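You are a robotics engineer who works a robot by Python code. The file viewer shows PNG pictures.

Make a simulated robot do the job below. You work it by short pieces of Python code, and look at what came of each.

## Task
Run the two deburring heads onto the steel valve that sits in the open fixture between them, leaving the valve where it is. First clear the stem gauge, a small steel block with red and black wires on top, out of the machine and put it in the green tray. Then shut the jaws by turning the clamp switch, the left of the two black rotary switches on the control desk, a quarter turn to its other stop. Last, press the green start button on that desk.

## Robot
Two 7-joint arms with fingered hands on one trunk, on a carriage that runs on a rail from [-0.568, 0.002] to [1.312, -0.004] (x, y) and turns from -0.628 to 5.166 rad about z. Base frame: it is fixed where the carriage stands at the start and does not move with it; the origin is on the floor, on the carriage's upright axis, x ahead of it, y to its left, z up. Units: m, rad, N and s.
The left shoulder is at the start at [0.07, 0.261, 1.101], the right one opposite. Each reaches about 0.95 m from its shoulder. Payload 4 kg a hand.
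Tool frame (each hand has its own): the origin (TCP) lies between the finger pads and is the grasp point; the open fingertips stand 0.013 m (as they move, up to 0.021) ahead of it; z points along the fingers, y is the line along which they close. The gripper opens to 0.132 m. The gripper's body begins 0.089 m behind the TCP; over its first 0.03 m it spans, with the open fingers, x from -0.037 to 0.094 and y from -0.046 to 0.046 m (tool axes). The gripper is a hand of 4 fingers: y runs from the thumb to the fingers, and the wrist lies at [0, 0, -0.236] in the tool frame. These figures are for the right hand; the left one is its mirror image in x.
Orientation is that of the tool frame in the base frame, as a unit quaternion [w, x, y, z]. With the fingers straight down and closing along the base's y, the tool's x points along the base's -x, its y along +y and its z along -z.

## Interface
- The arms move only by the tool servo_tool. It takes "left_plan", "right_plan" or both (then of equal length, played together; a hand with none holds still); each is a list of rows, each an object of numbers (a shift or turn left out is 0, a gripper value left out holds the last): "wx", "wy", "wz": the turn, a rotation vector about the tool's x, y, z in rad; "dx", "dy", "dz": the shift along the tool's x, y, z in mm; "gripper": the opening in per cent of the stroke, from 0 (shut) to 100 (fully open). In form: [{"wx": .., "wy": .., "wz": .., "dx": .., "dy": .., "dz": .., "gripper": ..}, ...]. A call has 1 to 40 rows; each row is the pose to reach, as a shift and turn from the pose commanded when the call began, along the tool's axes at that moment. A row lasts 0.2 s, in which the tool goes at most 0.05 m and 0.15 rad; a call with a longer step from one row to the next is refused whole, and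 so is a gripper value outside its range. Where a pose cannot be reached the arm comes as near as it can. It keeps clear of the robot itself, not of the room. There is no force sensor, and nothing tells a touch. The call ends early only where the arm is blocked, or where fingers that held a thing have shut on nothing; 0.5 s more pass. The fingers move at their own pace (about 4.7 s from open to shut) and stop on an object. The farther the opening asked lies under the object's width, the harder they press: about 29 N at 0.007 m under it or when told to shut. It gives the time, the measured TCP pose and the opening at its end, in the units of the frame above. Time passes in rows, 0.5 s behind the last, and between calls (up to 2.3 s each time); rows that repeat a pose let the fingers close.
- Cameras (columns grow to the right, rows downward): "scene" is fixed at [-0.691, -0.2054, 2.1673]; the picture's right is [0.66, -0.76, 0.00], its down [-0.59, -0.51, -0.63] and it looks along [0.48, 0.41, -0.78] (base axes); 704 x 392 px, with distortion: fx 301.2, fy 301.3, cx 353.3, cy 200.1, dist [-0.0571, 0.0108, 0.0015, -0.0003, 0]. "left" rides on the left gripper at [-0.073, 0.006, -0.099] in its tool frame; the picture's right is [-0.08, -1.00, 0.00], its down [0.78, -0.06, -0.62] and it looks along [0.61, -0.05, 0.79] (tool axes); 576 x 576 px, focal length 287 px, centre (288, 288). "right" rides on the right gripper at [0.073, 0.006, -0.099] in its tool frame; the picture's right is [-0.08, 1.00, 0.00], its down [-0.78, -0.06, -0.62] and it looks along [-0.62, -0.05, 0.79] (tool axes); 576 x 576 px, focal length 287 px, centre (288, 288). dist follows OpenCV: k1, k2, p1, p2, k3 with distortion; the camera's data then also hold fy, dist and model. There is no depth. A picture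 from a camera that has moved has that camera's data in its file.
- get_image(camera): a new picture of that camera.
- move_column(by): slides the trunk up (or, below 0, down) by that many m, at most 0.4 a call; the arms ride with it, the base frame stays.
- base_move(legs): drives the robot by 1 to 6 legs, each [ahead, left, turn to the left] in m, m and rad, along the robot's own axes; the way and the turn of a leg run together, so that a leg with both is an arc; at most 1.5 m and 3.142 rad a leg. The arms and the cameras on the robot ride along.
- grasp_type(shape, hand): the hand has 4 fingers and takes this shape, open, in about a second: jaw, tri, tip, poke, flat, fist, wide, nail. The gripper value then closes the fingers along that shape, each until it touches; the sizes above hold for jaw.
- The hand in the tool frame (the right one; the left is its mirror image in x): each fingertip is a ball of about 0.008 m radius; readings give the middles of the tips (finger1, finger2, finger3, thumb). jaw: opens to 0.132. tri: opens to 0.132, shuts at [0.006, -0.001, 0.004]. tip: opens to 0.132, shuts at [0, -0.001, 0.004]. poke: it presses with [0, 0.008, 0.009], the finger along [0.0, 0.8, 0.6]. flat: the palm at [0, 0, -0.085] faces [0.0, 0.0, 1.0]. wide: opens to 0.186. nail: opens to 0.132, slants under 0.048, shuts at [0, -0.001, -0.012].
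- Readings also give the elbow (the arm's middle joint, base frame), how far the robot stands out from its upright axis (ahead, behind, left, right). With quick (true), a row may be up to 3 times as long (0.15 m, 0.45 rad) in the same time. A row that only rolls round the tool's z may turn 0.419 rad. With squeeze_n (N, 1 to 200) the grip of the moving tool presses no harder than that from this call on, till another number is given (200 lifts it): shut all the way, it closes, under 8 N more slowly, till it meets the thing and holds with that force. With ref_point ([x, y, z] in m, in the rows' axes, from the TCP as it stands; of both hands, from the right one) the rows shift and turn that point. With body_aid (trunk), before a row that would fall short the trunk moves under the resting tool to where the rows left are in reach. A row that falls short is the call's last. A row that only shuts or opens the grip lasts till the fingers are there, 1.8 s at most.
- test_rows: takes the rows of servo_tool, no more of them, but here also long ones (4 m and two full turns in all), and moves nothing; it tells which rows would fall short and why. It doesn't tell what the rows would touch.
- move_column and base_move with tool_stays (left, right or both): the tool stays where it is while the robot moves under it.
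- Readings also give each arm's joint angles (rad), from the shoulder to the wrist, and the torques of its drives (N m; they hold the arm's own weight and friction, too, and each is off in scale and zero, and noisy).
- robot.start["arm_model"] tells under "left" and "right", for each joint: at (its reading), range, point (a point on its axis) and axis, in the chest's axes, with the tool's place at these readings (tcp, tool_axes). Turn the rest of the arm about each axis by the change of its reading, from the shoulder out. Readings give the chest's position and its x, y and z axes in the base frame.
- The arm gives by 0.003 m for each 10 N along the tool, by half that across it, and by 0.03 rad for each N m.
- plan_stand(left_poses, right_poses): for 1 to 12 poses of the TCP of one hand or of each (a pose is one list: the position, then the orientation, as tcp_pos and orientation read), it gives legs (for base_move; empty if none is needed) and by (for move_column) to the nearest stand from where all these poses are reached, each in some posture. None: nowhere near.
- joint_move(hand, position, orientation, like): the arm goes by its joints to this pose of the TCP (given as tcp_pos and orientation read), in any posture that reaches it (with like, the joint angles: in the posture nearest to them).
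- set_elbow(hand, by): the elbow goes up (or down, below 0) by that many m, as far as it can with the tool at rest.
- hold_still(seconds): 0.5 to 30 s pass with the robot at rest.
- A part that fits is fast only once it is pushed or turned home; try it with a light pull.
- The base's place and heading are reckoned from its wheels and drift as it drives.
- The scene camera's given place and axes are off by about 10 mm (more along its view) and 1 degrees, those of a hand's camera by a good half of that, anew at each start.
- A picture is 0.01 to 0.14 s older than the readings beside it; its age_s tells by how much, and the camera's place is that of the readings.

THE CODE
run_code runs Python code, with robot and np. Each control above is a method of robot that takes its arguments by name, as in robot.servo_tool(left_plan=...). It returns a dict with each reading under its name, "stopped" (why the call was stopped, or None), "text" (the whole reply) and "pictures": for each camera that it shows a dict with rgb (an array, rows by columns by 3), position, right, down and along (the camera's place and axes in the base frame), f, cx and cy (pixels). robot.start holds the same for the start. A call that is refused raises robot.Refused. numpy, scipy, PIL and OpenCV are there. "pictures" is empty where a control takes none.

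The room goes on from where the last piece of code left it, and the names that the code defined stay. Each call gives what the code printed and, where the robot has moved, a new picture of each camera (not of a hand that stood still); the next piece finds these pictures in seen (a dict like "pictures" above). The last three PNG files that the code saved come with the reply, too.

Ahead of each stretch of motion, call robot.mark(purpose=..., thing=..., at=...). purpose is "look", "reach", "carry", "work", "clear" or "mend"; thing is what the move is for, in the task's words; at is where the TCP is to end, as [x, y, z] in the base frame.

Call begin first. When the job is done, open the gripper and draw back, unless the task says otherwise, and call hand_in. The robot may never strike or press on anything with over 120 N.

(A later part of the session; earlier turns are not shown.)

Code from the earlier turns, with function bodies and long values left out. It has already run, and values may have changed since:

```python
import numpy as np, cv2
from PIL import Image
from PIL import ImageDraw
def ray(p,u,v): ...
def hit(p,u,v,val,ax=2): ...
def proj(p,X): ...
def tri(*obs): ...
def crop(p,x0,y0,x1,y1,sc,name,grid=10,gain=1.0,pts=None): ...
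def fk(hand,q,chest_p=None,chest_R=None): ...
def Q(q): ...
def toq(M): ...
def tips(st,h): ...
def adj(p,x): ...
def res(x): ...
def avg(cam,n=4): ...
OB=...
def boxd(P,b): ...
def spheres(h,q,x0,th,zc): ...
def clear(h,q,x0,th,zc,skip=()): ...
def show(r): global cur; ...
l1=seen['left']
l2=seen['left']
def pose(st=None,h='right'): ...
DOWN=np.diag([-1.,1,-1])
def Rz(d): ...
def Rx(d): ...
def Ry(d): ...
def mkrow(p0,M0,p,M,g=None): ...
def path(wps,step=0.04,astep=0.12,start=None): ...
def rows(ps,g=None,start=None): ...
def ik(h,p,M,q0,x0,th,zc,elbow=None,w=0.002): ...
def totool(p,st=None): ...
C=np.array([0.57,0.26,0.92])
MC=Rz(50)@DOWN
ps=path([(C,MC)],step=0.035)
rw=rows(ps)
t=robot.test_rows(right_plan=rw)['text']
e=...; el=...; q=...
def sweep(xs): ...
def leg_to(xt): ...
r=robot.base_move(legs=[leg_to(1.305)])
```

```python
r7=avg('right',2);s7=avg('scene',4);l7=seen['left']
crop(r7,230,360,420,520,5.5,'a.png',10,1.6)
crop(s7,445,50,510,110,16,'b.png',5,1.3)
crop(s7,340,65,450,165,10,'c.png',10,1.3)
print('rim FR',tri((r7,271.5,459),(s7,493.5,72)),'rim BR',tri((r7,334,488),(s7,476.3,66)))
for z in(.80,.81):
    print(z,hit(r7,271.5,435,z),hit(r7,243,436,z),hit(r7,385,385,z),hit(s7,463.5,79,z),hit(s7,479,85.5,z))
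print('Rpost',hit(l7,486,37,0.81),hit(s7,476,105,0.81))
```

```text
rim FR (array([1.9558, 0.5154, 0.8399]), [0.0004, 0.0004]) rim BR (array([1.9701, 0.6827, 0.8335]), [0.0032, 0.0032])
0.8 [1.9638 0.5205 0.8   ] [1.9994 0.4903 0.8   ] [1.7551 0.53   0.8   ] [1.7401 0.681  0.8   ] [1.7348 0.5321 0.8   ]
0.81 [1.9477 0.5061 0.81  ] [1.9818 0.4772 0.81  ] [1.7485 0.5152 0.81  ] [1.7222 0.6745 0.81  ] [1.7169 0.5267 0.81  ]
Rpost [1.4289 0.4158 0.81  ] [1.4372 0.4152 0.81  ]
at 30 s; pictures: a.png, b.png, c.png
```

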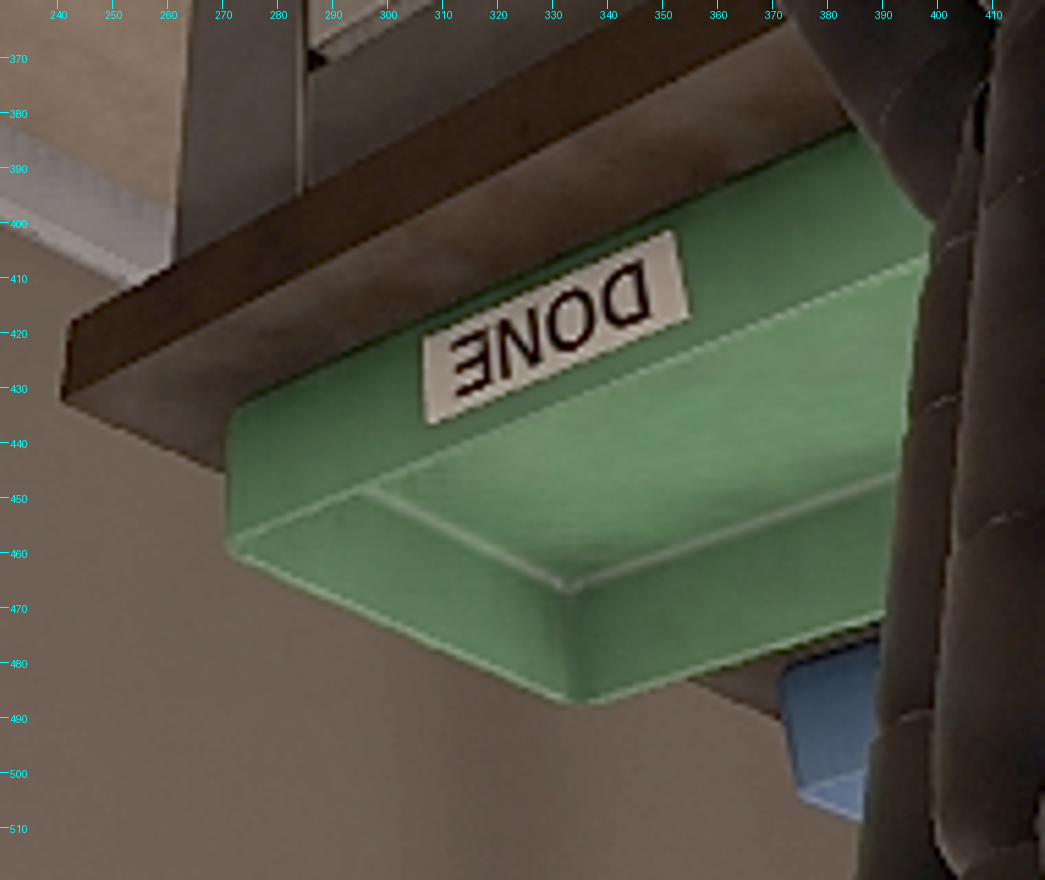

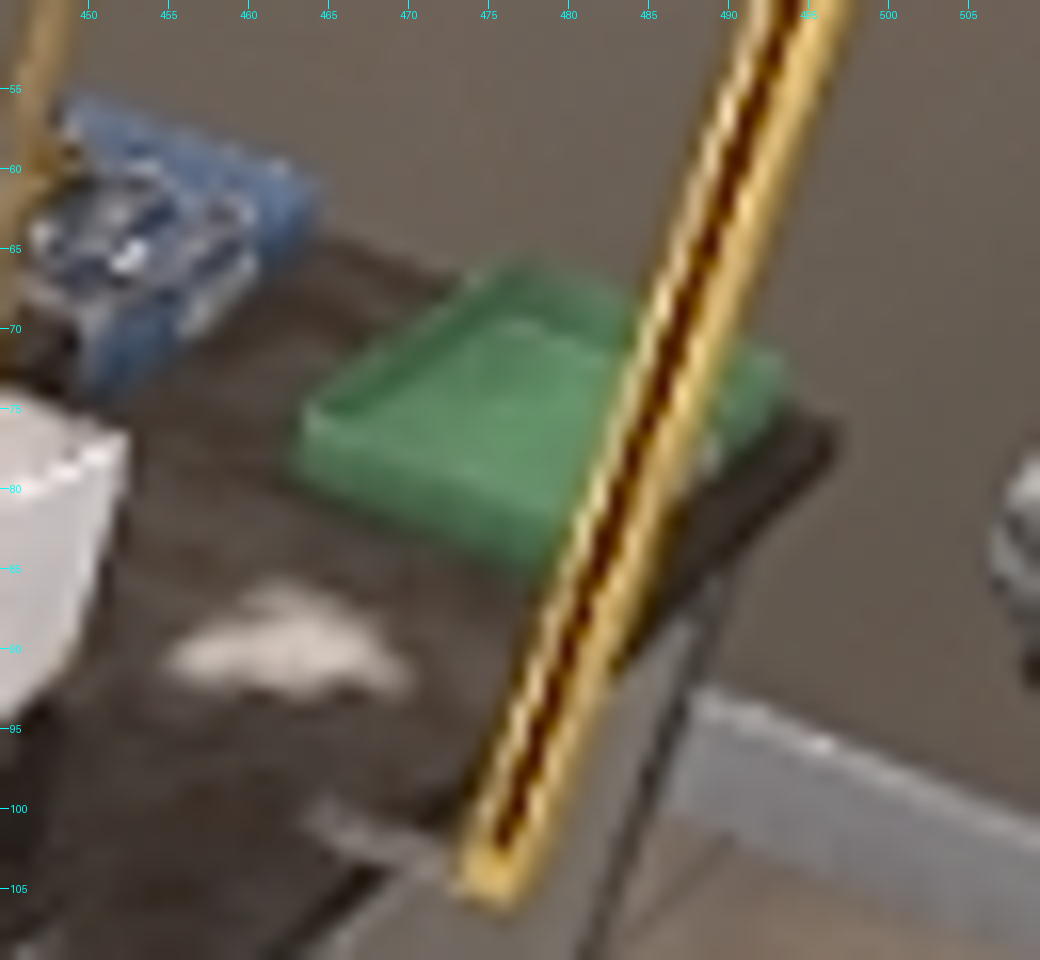

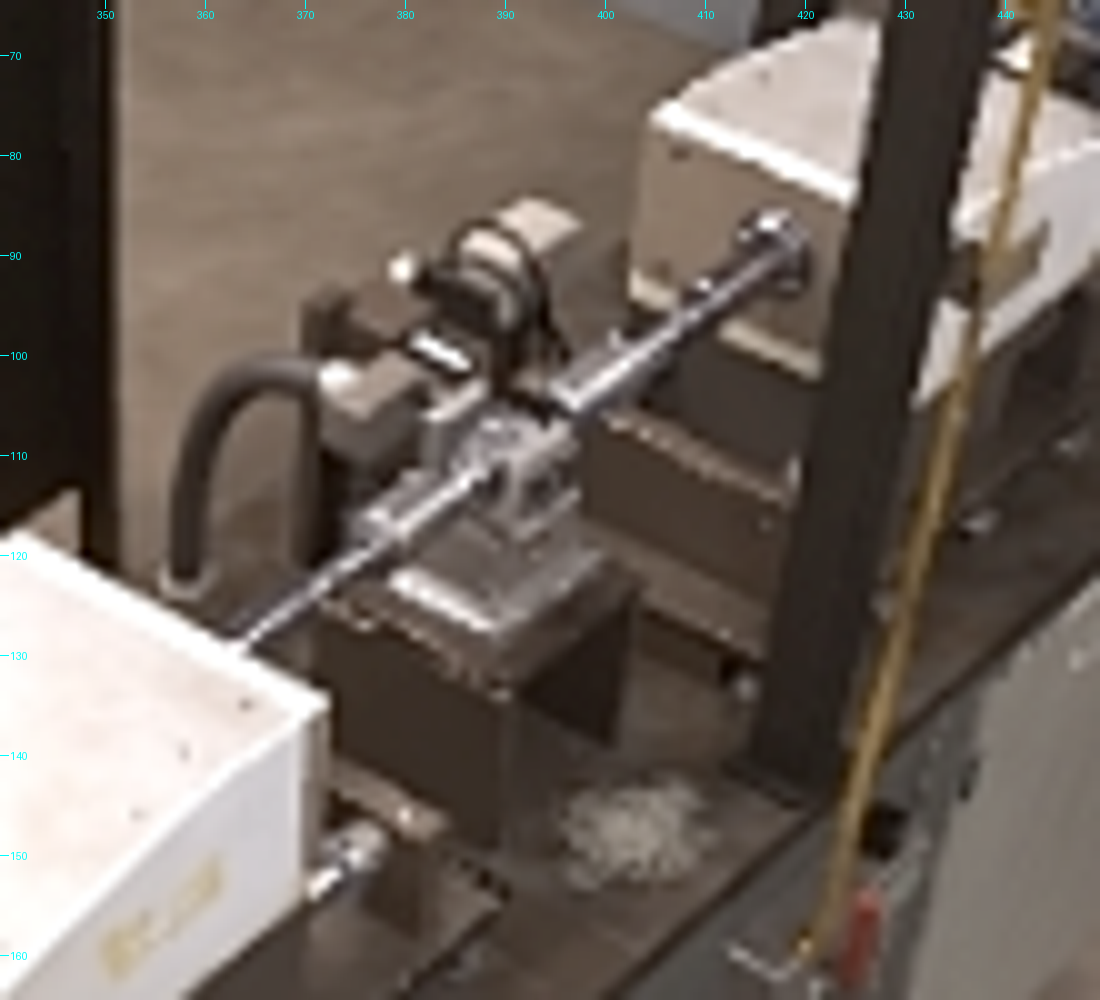

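```python
OB['Rcur']=([1.42,0.40,0.78],[1.48,0.45,1.51]);OB['bench']=([-0.73,0.48,0],[2.0,1.03,0.802])
T=np.array([1.83,0.595,0.852]);MT=Rz(50)@DOWN
ps=path([([1.79,0.51,0.93],MT),([1.826,0.588,0.895],MT),(T,MT)],step=0.035);rw=rows(ps)
t=robot.test_rows(right_plan=rw+rows([(T-[0,0,0.015],MT)]))['text'];print(t)
print(np.array([p for p,M in ps]))
if 'every row' in t:
    r=robot.servo_tool(right_plan=rw);show(r)
```

```text
every row is in reach
right fingertips at the last pose, as now bent (base frame): [[1.796, 0.591, 0.83], [1.811, 0.609, 0.83], [1.826, 0.626, 0.83], [1.849, 0.577, 0.832]]
[[1.6711 0.2688 0.9249]
 [1.6842 0.2944 0.9263]
 [1.7002 0.326  0.9277]
 [1.7158 0.3572 0.9287]
 [1.7312 0.3882 0.9293]
 [1.7462 0.4188 0.9297]
 [1.7609 0.4491 0.9299]
 [1.7753 0.4792 0.93  ]
 [1.7895 0.509  0.93  ]
 [1.8051 0.5428 0.9241]
 [1.8197 0.5749 0.909 ]
 [1.8273 0.5903 0.8885]
 [1.8296 0.5944 0.8654]
 [1.83   0.595  0.852 ]]
stopped None
time 33.8
right_tcp_pos [1.8314, 0.5919, 0.8507]
right_orientation [-0.001, -0.422, 0.907, -0.001]
right_width 0.0329
right_joint angles [1.203, 0.82, -1.93, 1.094, 1.628, -0.901, -0.574]
right_joint torques [26.49, 6.51, 10.85, -3.84, -0.98, 0.04, 0.11]
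right_elbow [1.8172, 0.3152, 1.2932]
left_tcp_pos [0.9893, 0.2622, 1.5802]
left_elbow [0.783, 0.0353, 1.6733]
robot x, y, heading [1.2968, -0.003, 1.566]
chest position [1.3013, -0.0043, 1.4021]
at 34 s; pictures: scene, right
```

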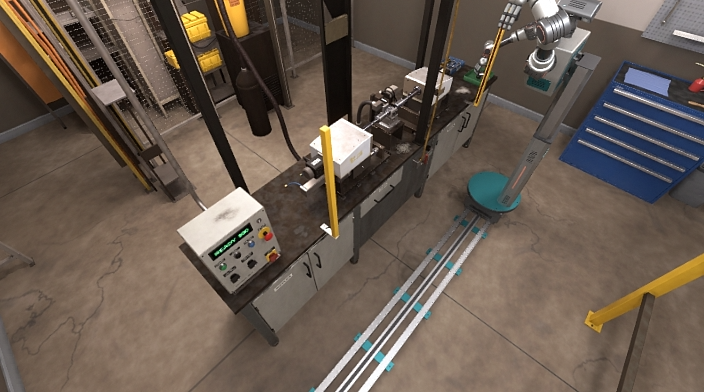

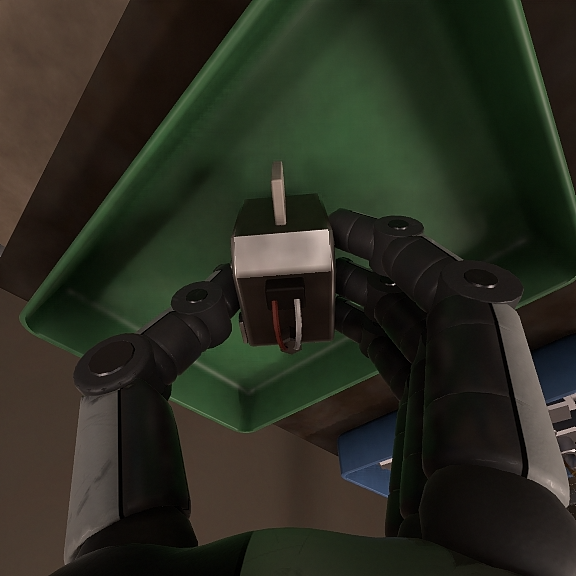

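```python
r8=seen['right']
print('floor corner',tri((r7,333,466.5),(r8,247,392)),'rim',tri((r7,334,488),(r8,247,432)),'rimFR',tri((r7,271.5,459),(r8,20,320)))
r=robot.servo_tool(right_plan=[dict(dz=4),dict(dz=7),dict(dz=8.5)]);show(r)
```

```text
floor corner (array([1.9646, 0.6783, 0.8041]), [0.0007, 0.0007]) rim (array([1.9778, 0.6929, 0.831 ]), [0.0019, 0.0019]) rimFR (array([1.957 , 0.5172, 0.8377]), [0.001, 0.001])
stopped None
time 34.6
right_tcp_pos [1.8308, 0.5923, 0.8449]
right_orientation [-0.001, -0.422, 0.907, 0.0]
right_width 0.0328
right_joint angles [1.187, 0.806, -1.922, 1.068, 1.635, -0.894, -0.588]
right_joint torques [22.33, 5.23, 9.31, -1.93, -0.51, -0.02, 0.1]
right_elbow [1.8108, 0.3178, 1.2853]
left_tcp_pos [0.9885, 0.2606, 1.5796]
left_elbow [0.783, 0.0353, 1.6733]
robot x, y, heading [1.2968, -0.003, 1.566]
chest position [1.3012, -0.0047, 1.4011]
at 35 s; pictures: scene, right
```

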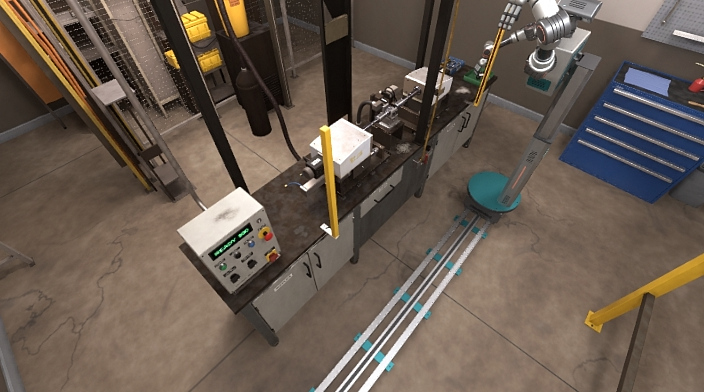

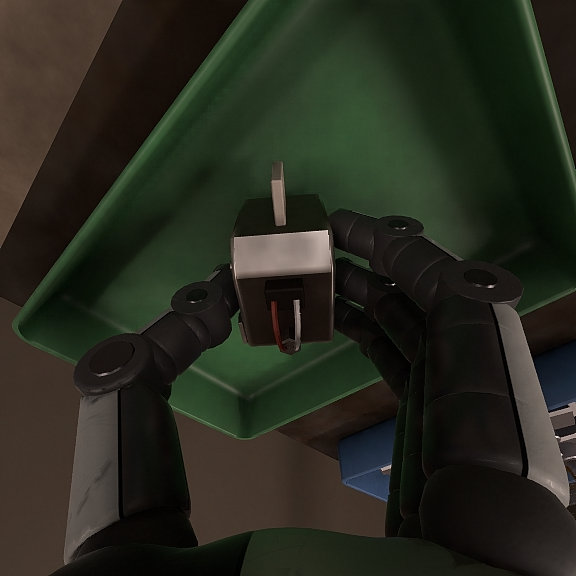

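```python
s8=avg('scene',6)
crop(s8,195,200,290,305,10,'a.png',5,1.2)
crop(s8,215,252,262,292,24,'b.png',5,1.7)
crop(l1,110,280,230,420,7,'c.png',10,1.2)
print('estop',tri((l2,50,199),(s8,267.8,236)))
print('blue',tri((l2,22,208),(s8,251,244)))
print('desk foot',tri((l2,103,150),(s8,281,255)))
print('main sw',tri((l2,96.5,173.5),(s8,278,255)))
```

```text
estop (array([-0.4338,  0.5179,  1.0662]), [0.0026, 0.0026])
blue (array([-0.5059,  0.5372,  1.0687]), [0.0039, 0.0039])
desk foot (array([-0.4024,  0.5491,  0.8176]), [0.0015, 0.0015])
main sw (array([-0.4256,  0.5156,  0.888 ]), [0.0032, 0.0032])
at 35 s; pictures: a.png, b.png, c.png
```

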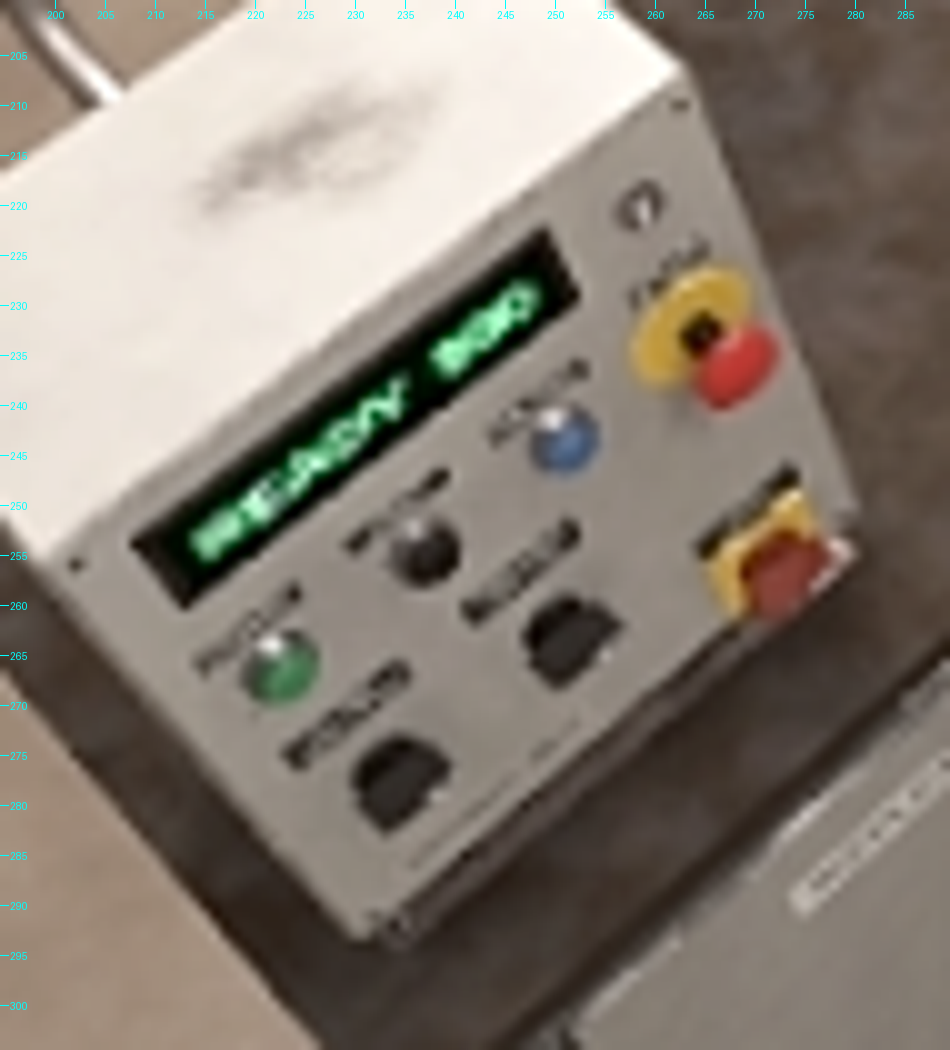

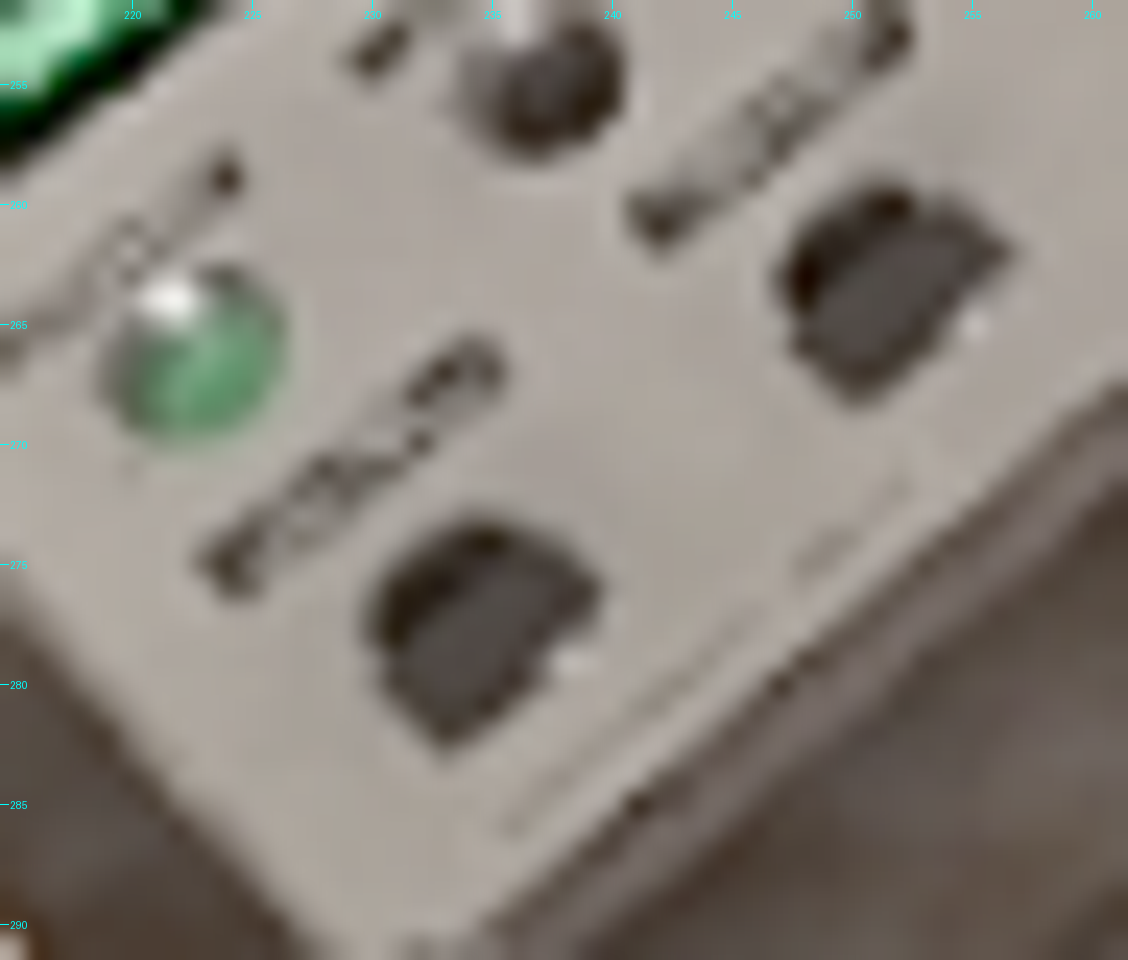

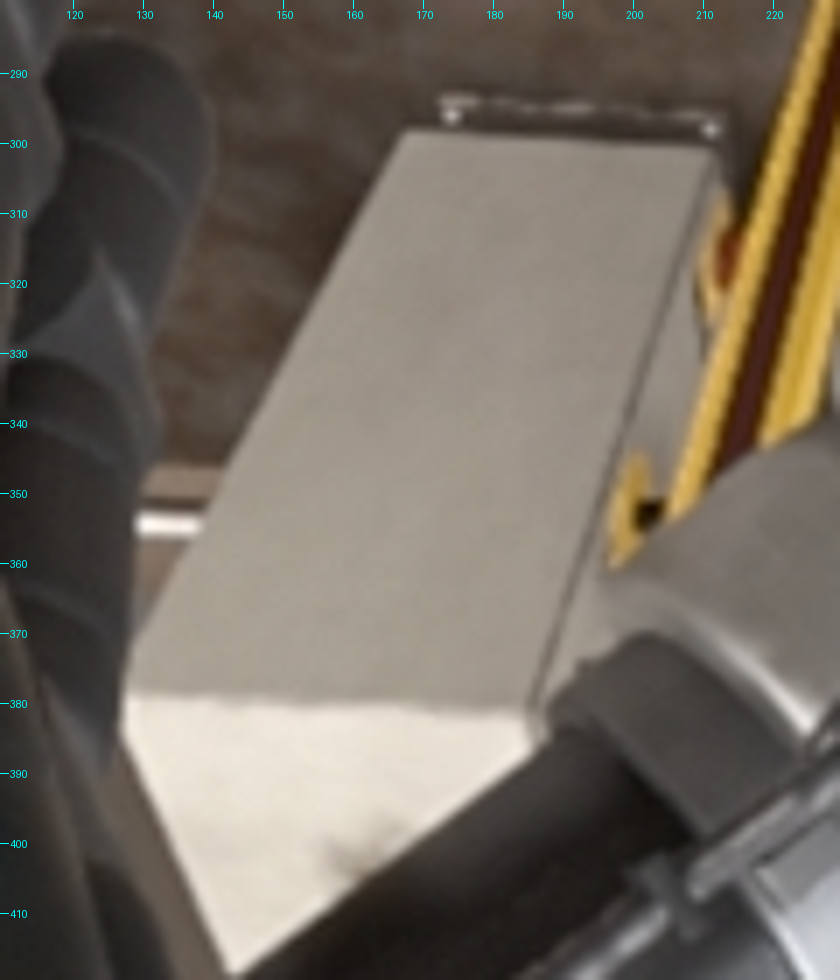

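```python
print('top corner',tri((l1,186,381),(s8,263,206.5)),'bottom',tri((l1,212,301),(s8,280.5,250.5)))
for n,u,v,y in [('TL',199,256.5,.555),('TR',263,206.5,.555),('BL',229.5,293,.555),('BR',280.5,250.5,.555),('knob base',234,276.5,.555),('knob L',233,282.5,.525),('knob R',239.5,276.5,.525),('mark',238.3,279,.525),('green',223,266.8,.543),('knob2',251,263,.555)]:
    print(n,hit(s8,u,v,y,1))
def MD(roll,tilt=0,yaw=0):
    # tool z to +y; roll 0: fingers on top (tool y up); roll>0: clockwise as the robot sees it
    M=np.array([[-1,0,0],[0,0,1],[0,1,0]],float).T
    return Rz(yaw)@Rx(-tilt)@M@Rz(roll)
print(MD(0),np.linalg.det(MD(0)))
K=np.array([-0.635,0.535,0.92])
for x0 in(-0.56,):
  for roll in (-180,-135,-90,-45,0,45,90,135,180):
    best=None
    for q7 in(-2,0,2):
      for q5,q6 in((1.5,-1),(-1.5,1),(0,1),(0,-1),(1.5,1),(-1.5,-1)):
        q,e,el=ik('right',K,MD(roll),np.array([0.3,0.3,-1.0,1.5,q5,q6,q7]),x0,np.pi/2,1.402,elbow=np.array([-0.25,0.2,1.05]))
        if e<1e-3 and (best is None or abs(q[4])+abs(q[6])<abs(best[0][4])+abs(best[0][6])):best=(q,el)
    print(roll,best)
```

```text
top corner (array([-0.3919,  0.5542,  1.2014]), [0.0013, 0.0013]) bottom (array([-0.3943,  0.5524,  0.849 ]), [0.0012, 0.0012])
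TL [-0.6876  0.555   1.1969]
TR [-0.3922  0.555   1.2025]
BL [-0.6908  0.555   0.8543]
BR [-0.3926  0.555   0.8421]
knob base [-0.6341  0.555   0.9372]
knob L [-0.6539  0.525   0.9538]
knob R [-0.619   0.525   0.9566]
mark [-0.6288  0.525   0.9473]
green [-0.6459  0.543   1.0664]
knob2 [-0.5435  0.555   0.9315]
[[-1.  0.  0.]
 [ 0.  0.  1.]
 [ 0.  1.  0.]] 1.0
-180 (array([ 0.5264, -0.0433, -1.8249,  0.9525, -0.9885, -1.4738, -0.9563]), array([-0.3454,  0.2495,  1.0774]))
-135 (array([ 0.5539, -0.0476, -1.8808,  0.9586, -0.9343, -1.5005, -0.1552]), array([-0.3465,  0.2569,  1.0817]))
-90 (array([ 0.5356, -0.0447, -1.8436,  0.9544, -0.9703, -1.4828,  0.6195]), array([-0.3458,  0.252 ,  1.0788]))
-45 (array([ 0.5192, -0.0426, -1.8101,  0.9511, -1.0026, -1.4668,  1.3958]), array([-0.3453,  0.2476,  1.0763]))
0 (array([ 0.1139, -0.0927, -1.029 ,  1.3662,  1.5808,  1.0287, -1.4934]), array([-0.3602,  0.1279,  1.0377]))
45 (array([ 0.1147, -0.0922, -1.0302,  1.3662,  1.5819,  1.0298, -0.7078]), array([-0.36  ,  0.1282,  1.0378]))
90 (array([ 0.1141, -0.0924, -1.0294,  1.3663,  1.5812,  1.029 ,  0.0775]), array([-0.3601,  0.128 ,  1.0377]))
135 (array([-0.0014, -0.1797, -0.8519,  1.3617,  1.389 ,  0.8709,  0.8818]), array([-0.3888,  0.0901,  1.0396]))
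180 (array([ 0.5264, -0.0433, -1.8249,  0.9525, -0.9885, -1.4738, -0.9563]), array([-0.3454,  0.2495,  1.0774]))
at 35 s; pictures: none, as the robot has not moved
```

```python
robot.mark(purpose='clear',thing='stem gauge',at=[1.81,0.54,0.95])
p0,M0=pose()
ps=path([(p0+[0,0,0.055],M0),(p0+[-0.02,-0.05,0.105],M0)],step=0.035)
r=robot.servo_tool(right_plan=[dict(gripper=46)]+rows(ps,g=46));show(r)
OB['desk']=([-0.69,0.55,0.78],[-0.39,0.73,1.205]);OB['ctrl']=([-0.58,0.51,0.85],[-0.40,0.56,1.1]);OB['tray']=([1.72,0.51,0.8],[1.98,0.7,0.875])
```

```text
stopped None
time 37.4
right_tcp_pos [1.8096, 0.5442, 0.9465]
right_orientation [-0.001, -0.422, 0.907, -0.001]
right_width 0.06
right_joint angles [1.407, 1.094, -1.97, 1.618, 1.456, -1.031, -0.305]
right_joint torques [18.6, 1.71, 12.26, -1.4, -0.77, -0.01, 0.05]
right_elbow [1.8812, 0.2538, 1.3576]
left_tcp_pos [0.9893, 0.2618, 1.581]
left_elbow [0.7839, 0.0347, 1.675]
robot x, y, heading [1.2968, -0.003, 1.566]
chest position [1.301, -0.0042, 1.402]
at 37 s; pictures: scene, right
```

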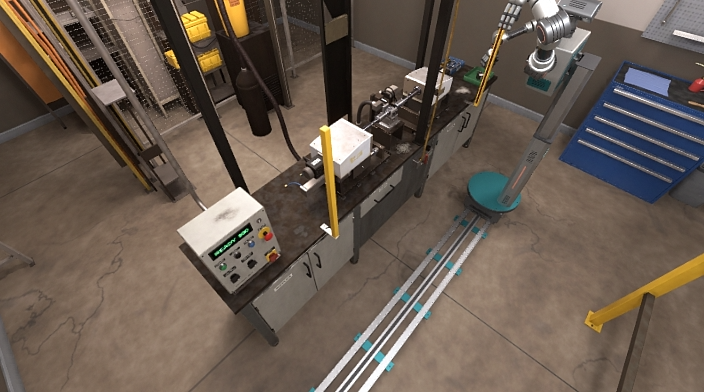

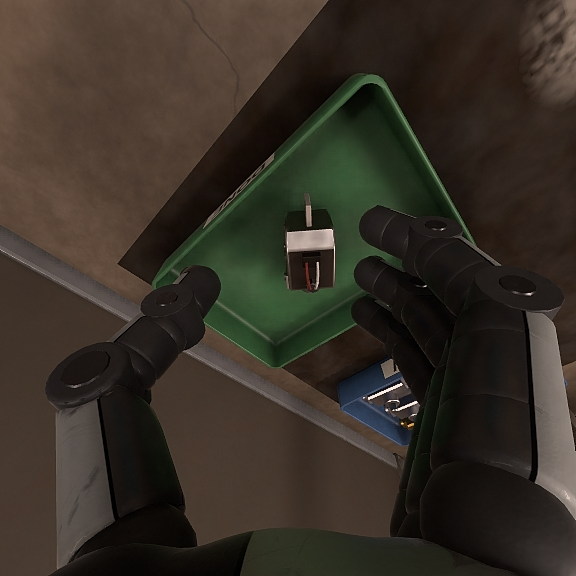

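```python
q0=np.array(cur['right_joint angles']);X0=1.301;TH=1.566;ZC=1.402
def jpath(q0,q1,x0,th,n=21,pr=False):
    out=[]
    for k in np.linspace(0,1,n):
        q=q0+(q1-q0)*k;t,Tm,pts,_=fk('right',q,np.array([x0,0,ZC]),Rz(np.degrees(th)));c=clear('right',q,x0,th,ZC);out.append((c,round(k,2),t))
        if pr:print(round(k,2),t,pts[3],pts[5],c)
    return out
for yaw,px,py,pz,elb in [(40,0.08,0.28,0.97,(0.45,0.0,1.1)),(30,0.15,0.29,0.97,(0.45,-0.05,1.1)),(20,0.2,0.30,0.97,(0.45,-0.08,1.1)),(20,0.28,0.30,0.97,(0.45,-0.1,1.1)),(0,0.3,0.31,0.97,(0.45,-0.1,1.1))]:
    q,e,el=ik('right',np.array([X0+px,py,pz]),MD(0,0,yaw),np.array([-.3,.6,-.8,1.8,1.8,.5,-1]),X0,TH,ZC,elbow=np.array(elb)+[X0,0,0])
    o=jpath(q0,q,X0,TH)
    print(yaw,q,round(e,4),el,min(x[:2] for x in o[2:]),'zmin',min(x[2][2] for x in o).round(3),'ymax',max(x[2][1] for x in o).round(3))
    if yaw==20 and px==0.2: qT=q;jpath(q0,q,X0,TH,11,True)
q=qT
for k in np.linspace(0,1,8):
    p=np.array([-0.36,0.3,0.97])*(1-k)+K*k
    q,e,el=ik('right',p,MD(0,0,20*(1-k)),q,-0.56,TH,ZC);print(q,round(e,4),el)
```

```text
40 [-0.3817  0.7936 -1.0765  2.1987  1.1812  0.5767 -1.1316] 0.0 [ 1.8081 -0.0233  1.1357] ((-0.03, 'Rcur', 'hand'), np.float64(0.45)) zmin 0.822 ymax 0.549
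30 [-0.5831  0.7964 -0.8596  2.1976  1.0917  0.6514 -1.0251] 0.0001 [ 1.8114 -0.0682  1.1591] ((-0.03, 'Rcur', 'hand'), np.float64(0.45)) zmin 0.825 ymax 0.549
20 [-0.6958  0.7539 -0.7141  2.1992  1.1182  0.7182 -1.0257] 0.0001 [ 1.8016 -0.0973  1.1676] ((-0.03, 'Rcur', 'hand'), np.float64(0.45)) zmin 0.83 ymax 0.549
0.0 [1.8104 0.5485 0.9489] [1.881  0.2592 1.358 ] [1.8106 0.5484 1.1853] (0.059, 'tray', 'hand')
0.1 [1.7249 0.5338 0.8934] [1.8735 0.2582 1.318 ] [1.7665 0.5228 1.1259] (0.001, 'tray', 'hand')
0.2 [1.6385 0.5061 0.854 ] [1.8658 0.2479 1.277 ] [1.7251 0.4866 1.0731] (0.01, 'bench', 'hand')
0.3 [1.5578 0.4712 0.8334] [1.8578 0.228  1.2374] [1.6874 0.4421 1.0289] (0.017, 'Rcur', 'hand')
0.4 [1.4888 0.4351 0.8314] [1.8498 0.1987 1.2013] [1.6544 0.3918 0.9944] (-0.027, 'Rcur', 'hand')
0.5 [1.4369 0.403  0.8446] [1.8417 0.1607 1.1712] [1.6268 0.3383 0.9698] (-0.03, 'Rcur', 'hand')
0.6 [1.4062 0.3774 0.8678] [1.8336 0.1155 1.1489] [1.6051 0.2836 0.9546] (-0.001, 'Rcur', 'hand')
0.7 [1.3986 0.3581 0.8952] [1.8255 0.0647 1.1364] [1.5898 0.2294 0.9479] (0.01, 'Rcur', 'hand')
0.8 [1.4139 0.3419 0.9222] [1.8174 0.0106 1.1349] [1.581  0.1768 0.9488] (0.021, 'Rcur', 'hand')
0.9 [1.4495 0.3241 0.9468] [ 1.8094 -0.0443  1.1452] [1.5784 0.1262 0.9564] (0.046, 'Rcur', 'hand')
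1.0 [1.501 0.3   0.97 ] [ 1.8016 -0.0973  1.1676] [1.5818 0.0779 0.97  ] (0.086, 'Rcur', 'hand')
20 [-0.8624  0.7853 -0.4661  2.139   0.9011  0.7006 -0.6871] 0.0001 [ 1.8149 -0.1219  1.2028] ((-0.03, 'Rcur', 'hand'), np.float64(0.55)) zmin 0.831 ymax 0.549
0 [-0.8067  0.6935 -0.521   2.2052  1.2713  0.8884 -1.0794] 0.0001 [ 1.7875 -0.1276  1.1773] ((-0.03, 'Rcur', 'hand'), np.float64(0.45)) zmin 0.846 ymax 0.549
[-0.6959  0.7541 -0.7141  2.1993  1.1182  0.7182 -1.0257] 0.0 [-0.0594 -0.0973  1.1676]
[-0.6199  0.589  -0.6994  2.1731  1.2165  0.6203 -1.1777] 0.0 [-0.1093 -0.0992  1.1268]
[-0.5458  0.4256 -0.6896  2.1169  1.3007  0.5573 -1.323 ] 0.0 [-0.1638 -0.0917  1.0924]
[-0.4691  0.2716 -0.69    2.0306  1.3526  0.534  -1.4379] 0.0 [-0.2186 -0.0748  1.0662]
[-0.3859  0.1303 -0.7012  1.9146  1.3634  0.5494 -1.5053] 0.0 [-0.2709 -0.0493  1.0483]
[-0.2927  0.0012 -0.7199  1.7674  1.3417  0.5997 -1.5241] 0.0 [-0.3193 -0.0161  1.0385]
[-0.1852 -0.1201 -0.7411  1.584   1.3041  0.6796 -1.5019] 0.0 [-0.3645  0.0241  1.0367]
[-0.0567 -0.2411 -0.7602  1.3515  1.2657  0.786  -1.4426] 0.0 [-0.4086  0.0717  1.0447]
at 37 s; pictures: none, as the robot has not moved
```

```python
import itertools,time
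res_=[]
t0=time.time()
for px,py,pz,tilt,yaw,elb in itertools.product((0.35,0.45,0.55),(0.2,0.29),(0.98,1.06),(0,20),(-30,0,20),((0.55,0.0,1.3),(0.45,-0.2,1.3))):
    q,e,el=ik('right',np.array([X0+px,py,pz]),MD(0,tilt,yaw),np.array([-.3,1.0,-.8,2.0,1.4,.5,-.7]),X0,TH,ZC,elbow=np.array(elb)+[X0,0,0])
    if e>1e-3 or q[5]<0.2: continue
    o=jpath(q0,q,X0,TH,11)
    res_.append((min(x[0][0] for x in o[1:]),round(min(x[2][2] for x in o),3),px,py,pz,tilt,yaw,q,el))
res_.sort(key=lambda x:-x[0]);print(time.time()-t0)
for x in res_[:14]:print(*x)
```

```text
13.268052816390991
0.063 0.948 0.55 0.29 1.06 20 0 [ 1.6393  2.4179 -2.4641  2.3649  1.6276  0.2169 -0.7018] [ 1.8225 -0.1964  1.3595]
0.049 0.922 0.45 0.29 1.06 20 20 [ 1.3947  2.1558 -2.5656  2.4085  1.1671  0.4484 -0.4358] [ 1.8814 -0.1259  1.4098]
0.049 0.936 0.55 0.29 1.06 20 20 [ 1.3844  2.1505 -2.4963  2.0968  0.7227  0.6032  0.1245] [ 1.8834 -0.1225  1.4124]
0.042 0.915 0.55 0.2 1.06 20 20 [ 1.2148  2.2197 -2.5656  2.0651  0.6683  0.8354  0.0609] [ 1.8685 -0.1402  1.4512]
0.032 0.896 0.55 0.2 1.06 20 0 [ 1.1167  2.1945 -2.5656  2.3253  1.3225  0.8556 -0.4413] [ 1.8738 -0.1273  1.4678]
0.025 0.847 0.35 0.29 0.98 20 20 [-1.1519  1.272  -0.2083  2.3975  1.6556  0.7354 -1.0415] [ 1.916  -0.0264  1.3269]
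0.024 0.849 0.55 0.2 0.98 20 -30 [-1.1519  1.4173 -0.4259  2.3424  2.0711  1.6059 -0.7556] [1.9283 0.0149 1.3476]
0.022 0.857 0.45 0.29 0.98 20 0 [-0.6217  1.5105 -0.871   2.3554  1.8679  1.2577 -0.8873] [1.9327 0.0564 1.3525]
0.022 0.85 0.45 0.29 0.98 20 0 [-1.1519  1.4377 -0.2924  2.3556  1.851   1.1646 -0.9131] [1.9302 0.0258 1.3508]
0.022 0.853 0.55 0.2 0.98 20 -30 [-0.7349  1.4747 -0.8825  2.3405  2.0988  1.6804 -0.7186] [1.9307 0.0416 1.3443]
0.021 0.851 0.35 0.29 0.98 20 20 [-0.7077  1.4476 -0.7541  2.3977  1.6905  0.9512 -1.0159] [1.9293 0.0407 1.3362]
0.021 0.85 0.45 0.29 1.06 0 0 [-1.1519  1.4461 -0.4083  2.3585  1.4962  1.478  -0.8346] [1.9302 0.025  1.3518]
0.02 0.843 0.35 0.29 1.06 0 20 [-1.1519  1.3326 -0.3644  2.3785  1.2179  1.1038 -0.8062] [ 1.9214 -0.0113  1.3351]
0.019 0.853 0.55 0.2 1.06 0 -30 [-1.1519  1.3935 -0.5134  2.3625  1.741   1.909  -0.8166] [1.926  0.0042 1.3442]
at 37 s; pictures: none, as the robot has not moved
```

```python
TP=np.array([1.60,0.31,0.96]);MTP=MD(180,0,5)
ps=path([(TP,MTP)],step=0.04,astep=0.135);rw=rows(ps);print(len(rw))
print(robot.test_rows(right_plan=rw)['text'])
q=q0
for p,M in ps:
    q,e,el=ik('right',p,M,q,X0,TH,ZC);print(p,M[:,2].round(2),q.round(2),round(e,4),el.round(2),clear('right',q,X0,TH,ZC))
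for k in np.linspace(0,1,6):
    p=(TP-[X0+0.56,0,0])*(1-k)+K*k
    q,e,el=ik('right',p,MD(180,0,5*(1-k)),q,-0.56,TH,ZC);print(q,round(e,4),el)
```

```text
20
every row is in reach
right fingertips at the last pose, as now bent (base frame): [[1.623, 0.316, 0.922], [1.6, 0.314, 0.922], [1.577, 0.312, 0.922], [1.6, 0.312, 1.0]]
[1.805  0.5391 0.9468] [ 0.04  0.02 -1.  ] [ 1.4   1.11 -1.99  1.69  1.36 -1.03 -0.25] 0.0 [1.89 0.25 1.36] (0.055, 'tray', 'hand')
[1.7958 0.5288 0.9474] [ 0.11  0.06 -0.99] [ 1.4   1.14 -2.02  1.8   1.19 -1.04 -0.17] 0.0 [1.89 0.24 1.36] (0.051, 'tray', 'hand')
[1.7843 0.5159 0.9481] [ 0.19  0.12 -0.97] [ 1.38  1.16 -2.05  1.91  0.99 -1.07 -0.09] 0.0 [1.89 0.24 1.35] (0.047, 'tray', 'hand')
[1.7727 0.503  0.9489] [ 0.26  0.19 -0.95] [ 1.35  1.17 -2.08  2.01  0.79 -1.13 -0.02] 0.0 [1.9  0.23 1.35] (0.044, 'tray', 'hand')
[1.7612 0.4902 0.9496] [ 0.33  0.27 -0.91] [ 1.31  1.17 -2.12  2.08  0.6  -1.19  0.03] 0.0 [1.9  0.23 1.34] (0.045, 'tray', 'hand')
[1.7497 0.4773 0.9504] [ 0.38  0.34 -0.86] [ 1.28  1.16 -2.17  2.14  0.41 -1.27  0.07] 0.0 [1.89 0.23 1.33] (0.053, 'tray', 'hand')
[1.7382 0.4644 0.9511] [ 0.42  0.42 -0.8 ] [ 1.23  1.14 -2.22  2.18  0.24 -1.36  0.09] 0.0 [1.89 0.23 1.32] (0.061, 'tray', 'hand')
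[1.7267 0.4515 0.9518] [ 0.45  0.5  -0.74] [ 1.19  1.11 -2.27  2.2   0.08 -1.45  0.1 ] 0.0 [1.89 0.23 1.31] (0.071, 'tray', 'hand')
[1.7152 0.4387 0.9526] [ 0.46  0.58 -0.67] [ 1.15  1.07 -2.33  2.21 -0.07 -1.55  0.09] 0.0 [1.88 0.24 1.3 ] (0.085, 'Rcur', 'wr')
[1.7036 0.4258 0.9533] [ 0.46  0.66 -0.6 ] [ 1.1   1.03 -2.39  2.2  -0.2  -1.65  0.07] 0.0 [1.87 0.25 1.29] (0.098, 'Rcur', 'wr')
[1.6921 0.4129 0.9541] [ 0.44  0.73 -0.52] [ 1.06  0.98 -2.45  2.18 -0.33 -1.74  0.05] 0.0 [1.86 0.25 1.27] (0.111, 'bench', 'hand')
[1.6806 0.4001 0.9548] [ 0.42  0.79 -0.45] [ 1.02  0.93 -2.51  2.15 -0.44 -1.83  0.01] 0.0 [1.85 0.26 1.26] (0.115, 'Rcur', 'hand')
[1.6691 0.3872 0.9555] [ 0.37  0.85 -0.37] [ 0.98  0.88 -2.57  2.11 -0.54 -1.92 -0.04] 0.0 [1.84 0.26 1.24] (0.117, 'Rcur', 'hand')
[1.6576 0.3743 0.9563] [ 0.32  0.9  -0.3 ] [ 0.91  0.86 -2.57  2.05 -0.66 -1.97 -0.14] 0.0 [1.83 0.25 1.22] (0.115, 'Rcur', 'hand')
[1.6461 0.3615 0.957 ] [ 0.26  0.94 -0.22] [ 0.85  0.84 -2.57  1.99 -0.78 -2.   -0.24] 0.0 [1.83 0.25 1.21] (0.113, 'Rcur', 'hand')
[1.6345 0.3486 0.9578] [ 0.18  0.97 -0.16] [ 0.79  0.84 -2.54  1.93 -0.92 -2.01 -0.35] 0.0 [1.83 0.23 1.2 ] (0.112, 'Rcur', 'hand')
[1.623  0.3357 0.9585] [ 0.1   0.99 -0.1 ] [ 0.74  0.84 -2.53  1.87 -1.04 -2.01 -0.46] 0.0 [1.83 0.23 1.19] (0.114, 'Rcur', 'hand')
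[1.6115 0.3229 0.9593] [ 0.01  1.   -0.04] [ 0.72  0.82 -2.55  1.82 -1.14 -2.01 -0.56] 0.0 [1.82 0.22 1.18] (0.117, 'Rcur', 'hand')
[1.6038 0.3143 0.9598] [-0.06  1.   -0.01] [ 0.71  0.81 -2.56  1.79 -1.2  -2.01 -0.62] 0.0 [1.82 0.22 1.18] (0.119, 'Rcur', 'hand')
[1.6  0.31 0.96] [-0.09  1.    0.  ] [ 0.7   0.81 -2.57  1.77 -1.24 -2.   -0.66] 0.0 [1.82 0.22 1.18] (0.121, 'Rcur', 'hand')
[ 0.7024  0.8134 -2.5648  1.7737 -1.2375 -2.     -0.6553] 0.0 [-0.0389  0.2209  1.1802]
[ 0.7092  0.6501 -2.4607  1.7565 -1.1131 -1.9662 -0.7586] 0.0 [-0.088   0.2502  1.1521]
[ 0.7129  0.4816 -2.3574  1.6753 -0.9851 -1.9191 -0.8268] 0.0 [-0.1447  0.2739  1.13  ]
[ 0.7136  0.3076 -2.2661  1.5294 -0.8647 -1.8517 -0.8636] 0.0 [-0.2077  0.2903  1.1149]
[ 0.7088  0.1218 -2.196   1.3121 -0.7566 -1.7574 -0.8705] 0.0 [-0.2775  0.2975  1.107 ]
[ 0.6907 -0.0918 -2.1594  0.9945 -0.6586 -1.6211 -0.8416] 0.0 [-0.3577  0.2905  1.1068]
at 37 s; pictures: scene
```

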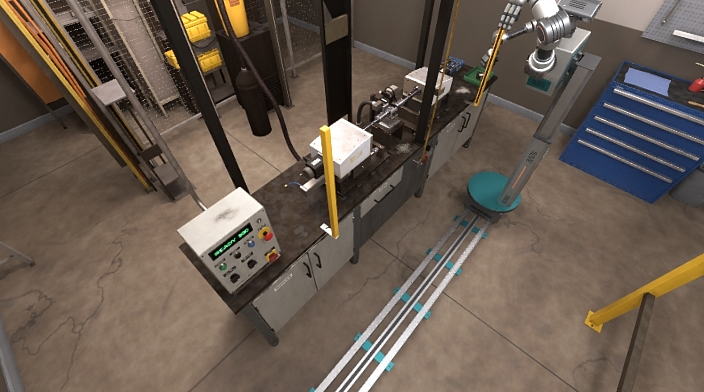

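```python
TP=np.array([1.58,0.29,0.96]);MTP=MD(180,10,25)
ps=path([(TP,MTP)],step=0.04,astep=0.135);rw=rows(ps);print(len(rw))
t=robot.test_rows(right_plan=rw)['text'];print(t)
q=q0;cl=[]
for p,M in ps:
    q,e,el=ik('right',p,M,q,X0,TH,ZC);cl.append(clear('right',q,X0,TH,ZC))
print(q,el,min(cl),cl[-1])
if 'every row' in t and min(cl)[0]>0.035:
    robot.mark(purpose='reach',thing='clamp switch',at=[-0.635,0.535,0.937])
    r=robot.servo_tool(right_plan=rw);show(r);print(r['stands out']);sweep(np.arange(-0.57,1.32,0.02))
```

```text
21
every row is in reach
right fingertips at the last pose, as now bent (base frame): [[1.602, 0.297, 0.922], [1.581, 0.287, 0.922], [1.56, 0.278, 0.922], [1.576, 0.298, 0.999]]
[ 0.8064  1.0362 -2.5656  1.8641 -1.5267 -1.5187 -0.6567] [1.8748 0.1967 1.2415] (0.048, 'tray', 'hand') (0.121, 'Rcur', 'hand')
stopped None
time 42.1
right_tcp_pos [1.582, 0.2877, 0.9601]
right_orientation [-0.628, 0.748, 0.165, -0.139]
right_width 0.06
right_joint angles [0.504, 1.18, -2.121, 1.868, -1.667, -1.299, -0.642]
right_joint torques [5.93, 14.26, 1.04, 5.52, -0.58, -0.48, 0.18]
right_elbow [1.8943, 0.1284, 1.2475]
left_tcp_pos [0.9895, 0.2614, 1.5812]
left_elbow [0.7844, 0.0353, 1.6742]
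robot x, y, heading [1.2968, -0.003, 1.566]
chest position [1.2998, -0.0044, 1.3999]
[0.365, 0.219, 2.079, 0.674]
left ((0.079, 'hose', 'hand'), np.float64(1.05))
right ((0.081, 'Rcur', 'hand'), np.float64(1.15))
at 42 s; pictures: scene, right
```

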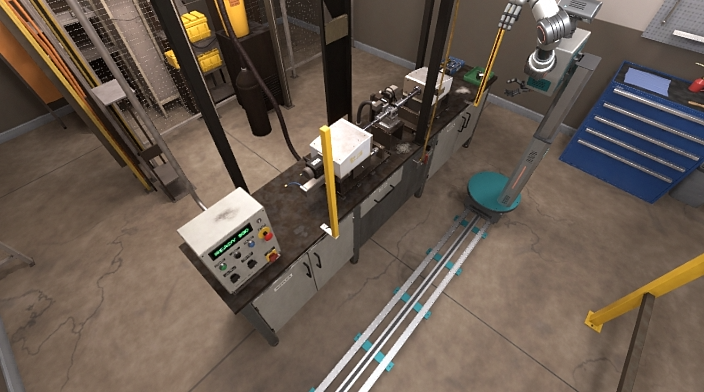

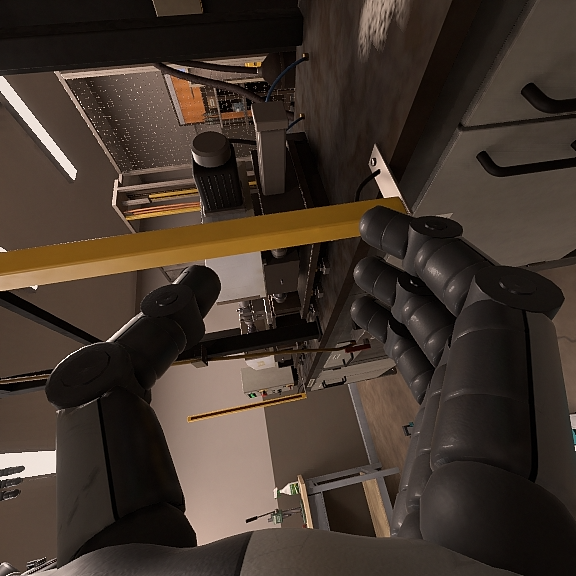

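```python
lg=np.array(leg_to(-0.555))
r=robot.base_move(legs=[(lg/2).tolist(),(lg/2).tolist()]);show(r)
```

```text
stopped None
time 51.9
right_tcp_pos [-0.2842, 0.2942, 0.9603]
right_orientation [-0.628, 0.749, 0.162, -0.138]
right_width 0.06
right_joint angles [0.506, 1.182, -2.121, 1.869, -1.665, -1.297, -0.642]
right_joint torques [5.83, 15.34, 0.92, 5.63, -0.55, -0.57, 0.13]
right_elbow [0.034, 0.1339, 1.249]
left_tcp_pos [-0.8759, 0.2695, 1.5797]
left_elbow [-1.0806, 0.0473, 1.6722]
robot x, y, heading [-0.5627, 0.0013, 1.563]
chest position [-0.5659, 0.0028, 1.4002]
at 52 s; pictures: scene, right, left
```

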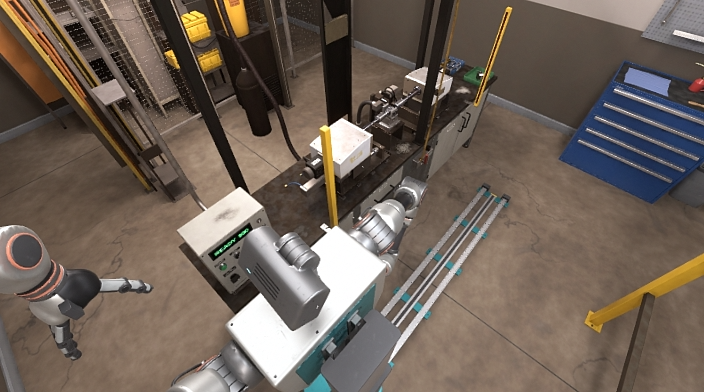

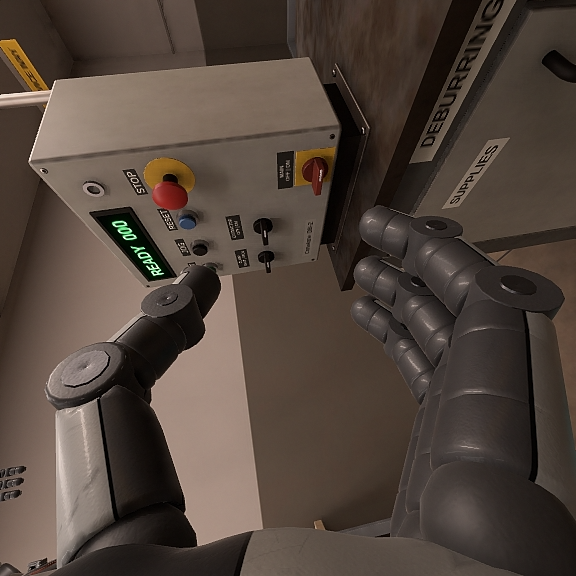

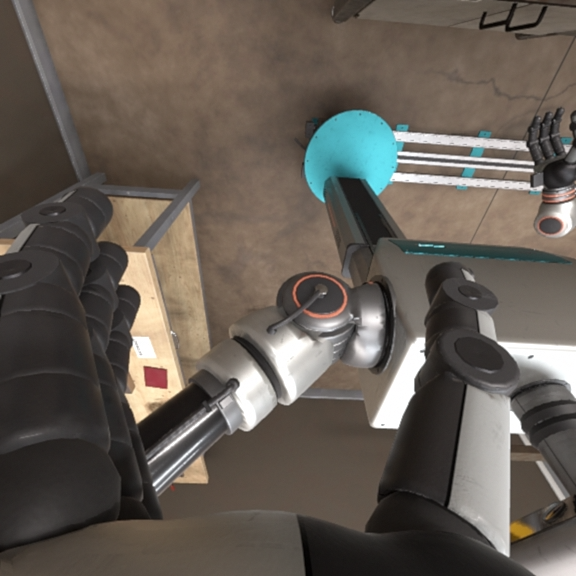

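```python
r9=avg('right',3)
def rect(p,y,x0,x1,z0,z1,ppm,name,gain=1.3):
    xs=np.arange(x0,x1,1/ppm);zs=np.arange(z1,z0,-1/ppm);X,Z=np.meshgrid(xs,zs)
    uv=proj(p,np.stack([X.ravel(),np.full(X.size,y),Z.ravel()],1)).astype(np.float32)
    im=cv2.remap(p['rgb'],uv[:,0].reshape(X.shape),uv[:,1].reshape(X.shape),cv2.INTER_CUBIC)
    im=Image.fromarray((255*(im/255)**(1/gain)).astype(np.uint8));d=ImageDraw.Draw(im)
    for x in np.arange(np.ceil(x0*100),x1*100): d.line([(x/100-x0)*ppm,0,(x/100-x0)*ppm,8],fill=(0,255,255));d.text(((x/100-x0)*ppm-8,9),'%d'%x,fill=(0,255,255))
    for z in np.arange(np.ceil(z0*100),z1*100): d.line([0,(z1-z/100)*ppm,8,(z1-z/100)*ppm],fill=(0,255,255));d.text((10,(z1-z/100)*ppm-5),'%d'%z,fill=(0,255,255))
    im.save(name)
rect(r9,0.555,-0.72,-0.38,0.82,1.12,3000,'a.png')
crop(r9,215,200,295,290,12,'b.png',5,1.6)
print('TR',tri((r9,29,163),(s8,263,206.5)),'BR',tri((r9,342,125),(s8,280.5,250.5)),'BL',tri((r9,317,262),(s8,229.5,293)))
print('knob',tri((r9,266,258),(s8,234,276.5)),tri((r9,268,269),(s8,238.3,279)))
```

```text
TR (array([-0.392 ,  0.5556,  1.2016]), [0.0001, 0.0001]) BR (array([-0.3926,  0.5548,  0.8426]), [0.0001, 0.0001]) BL (array([-0.692 ,  0.5547,  0.8488]), [0.0032, 0.0032])
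knob (array([-0.635 ,  0.544 ,  0.9548]), [0.0, 0.0]) (array([-0.6302,  0.5179,  0.956 ]), [0.0018, 0.0018])
at 52 s; pictures: a.png, b.png
```

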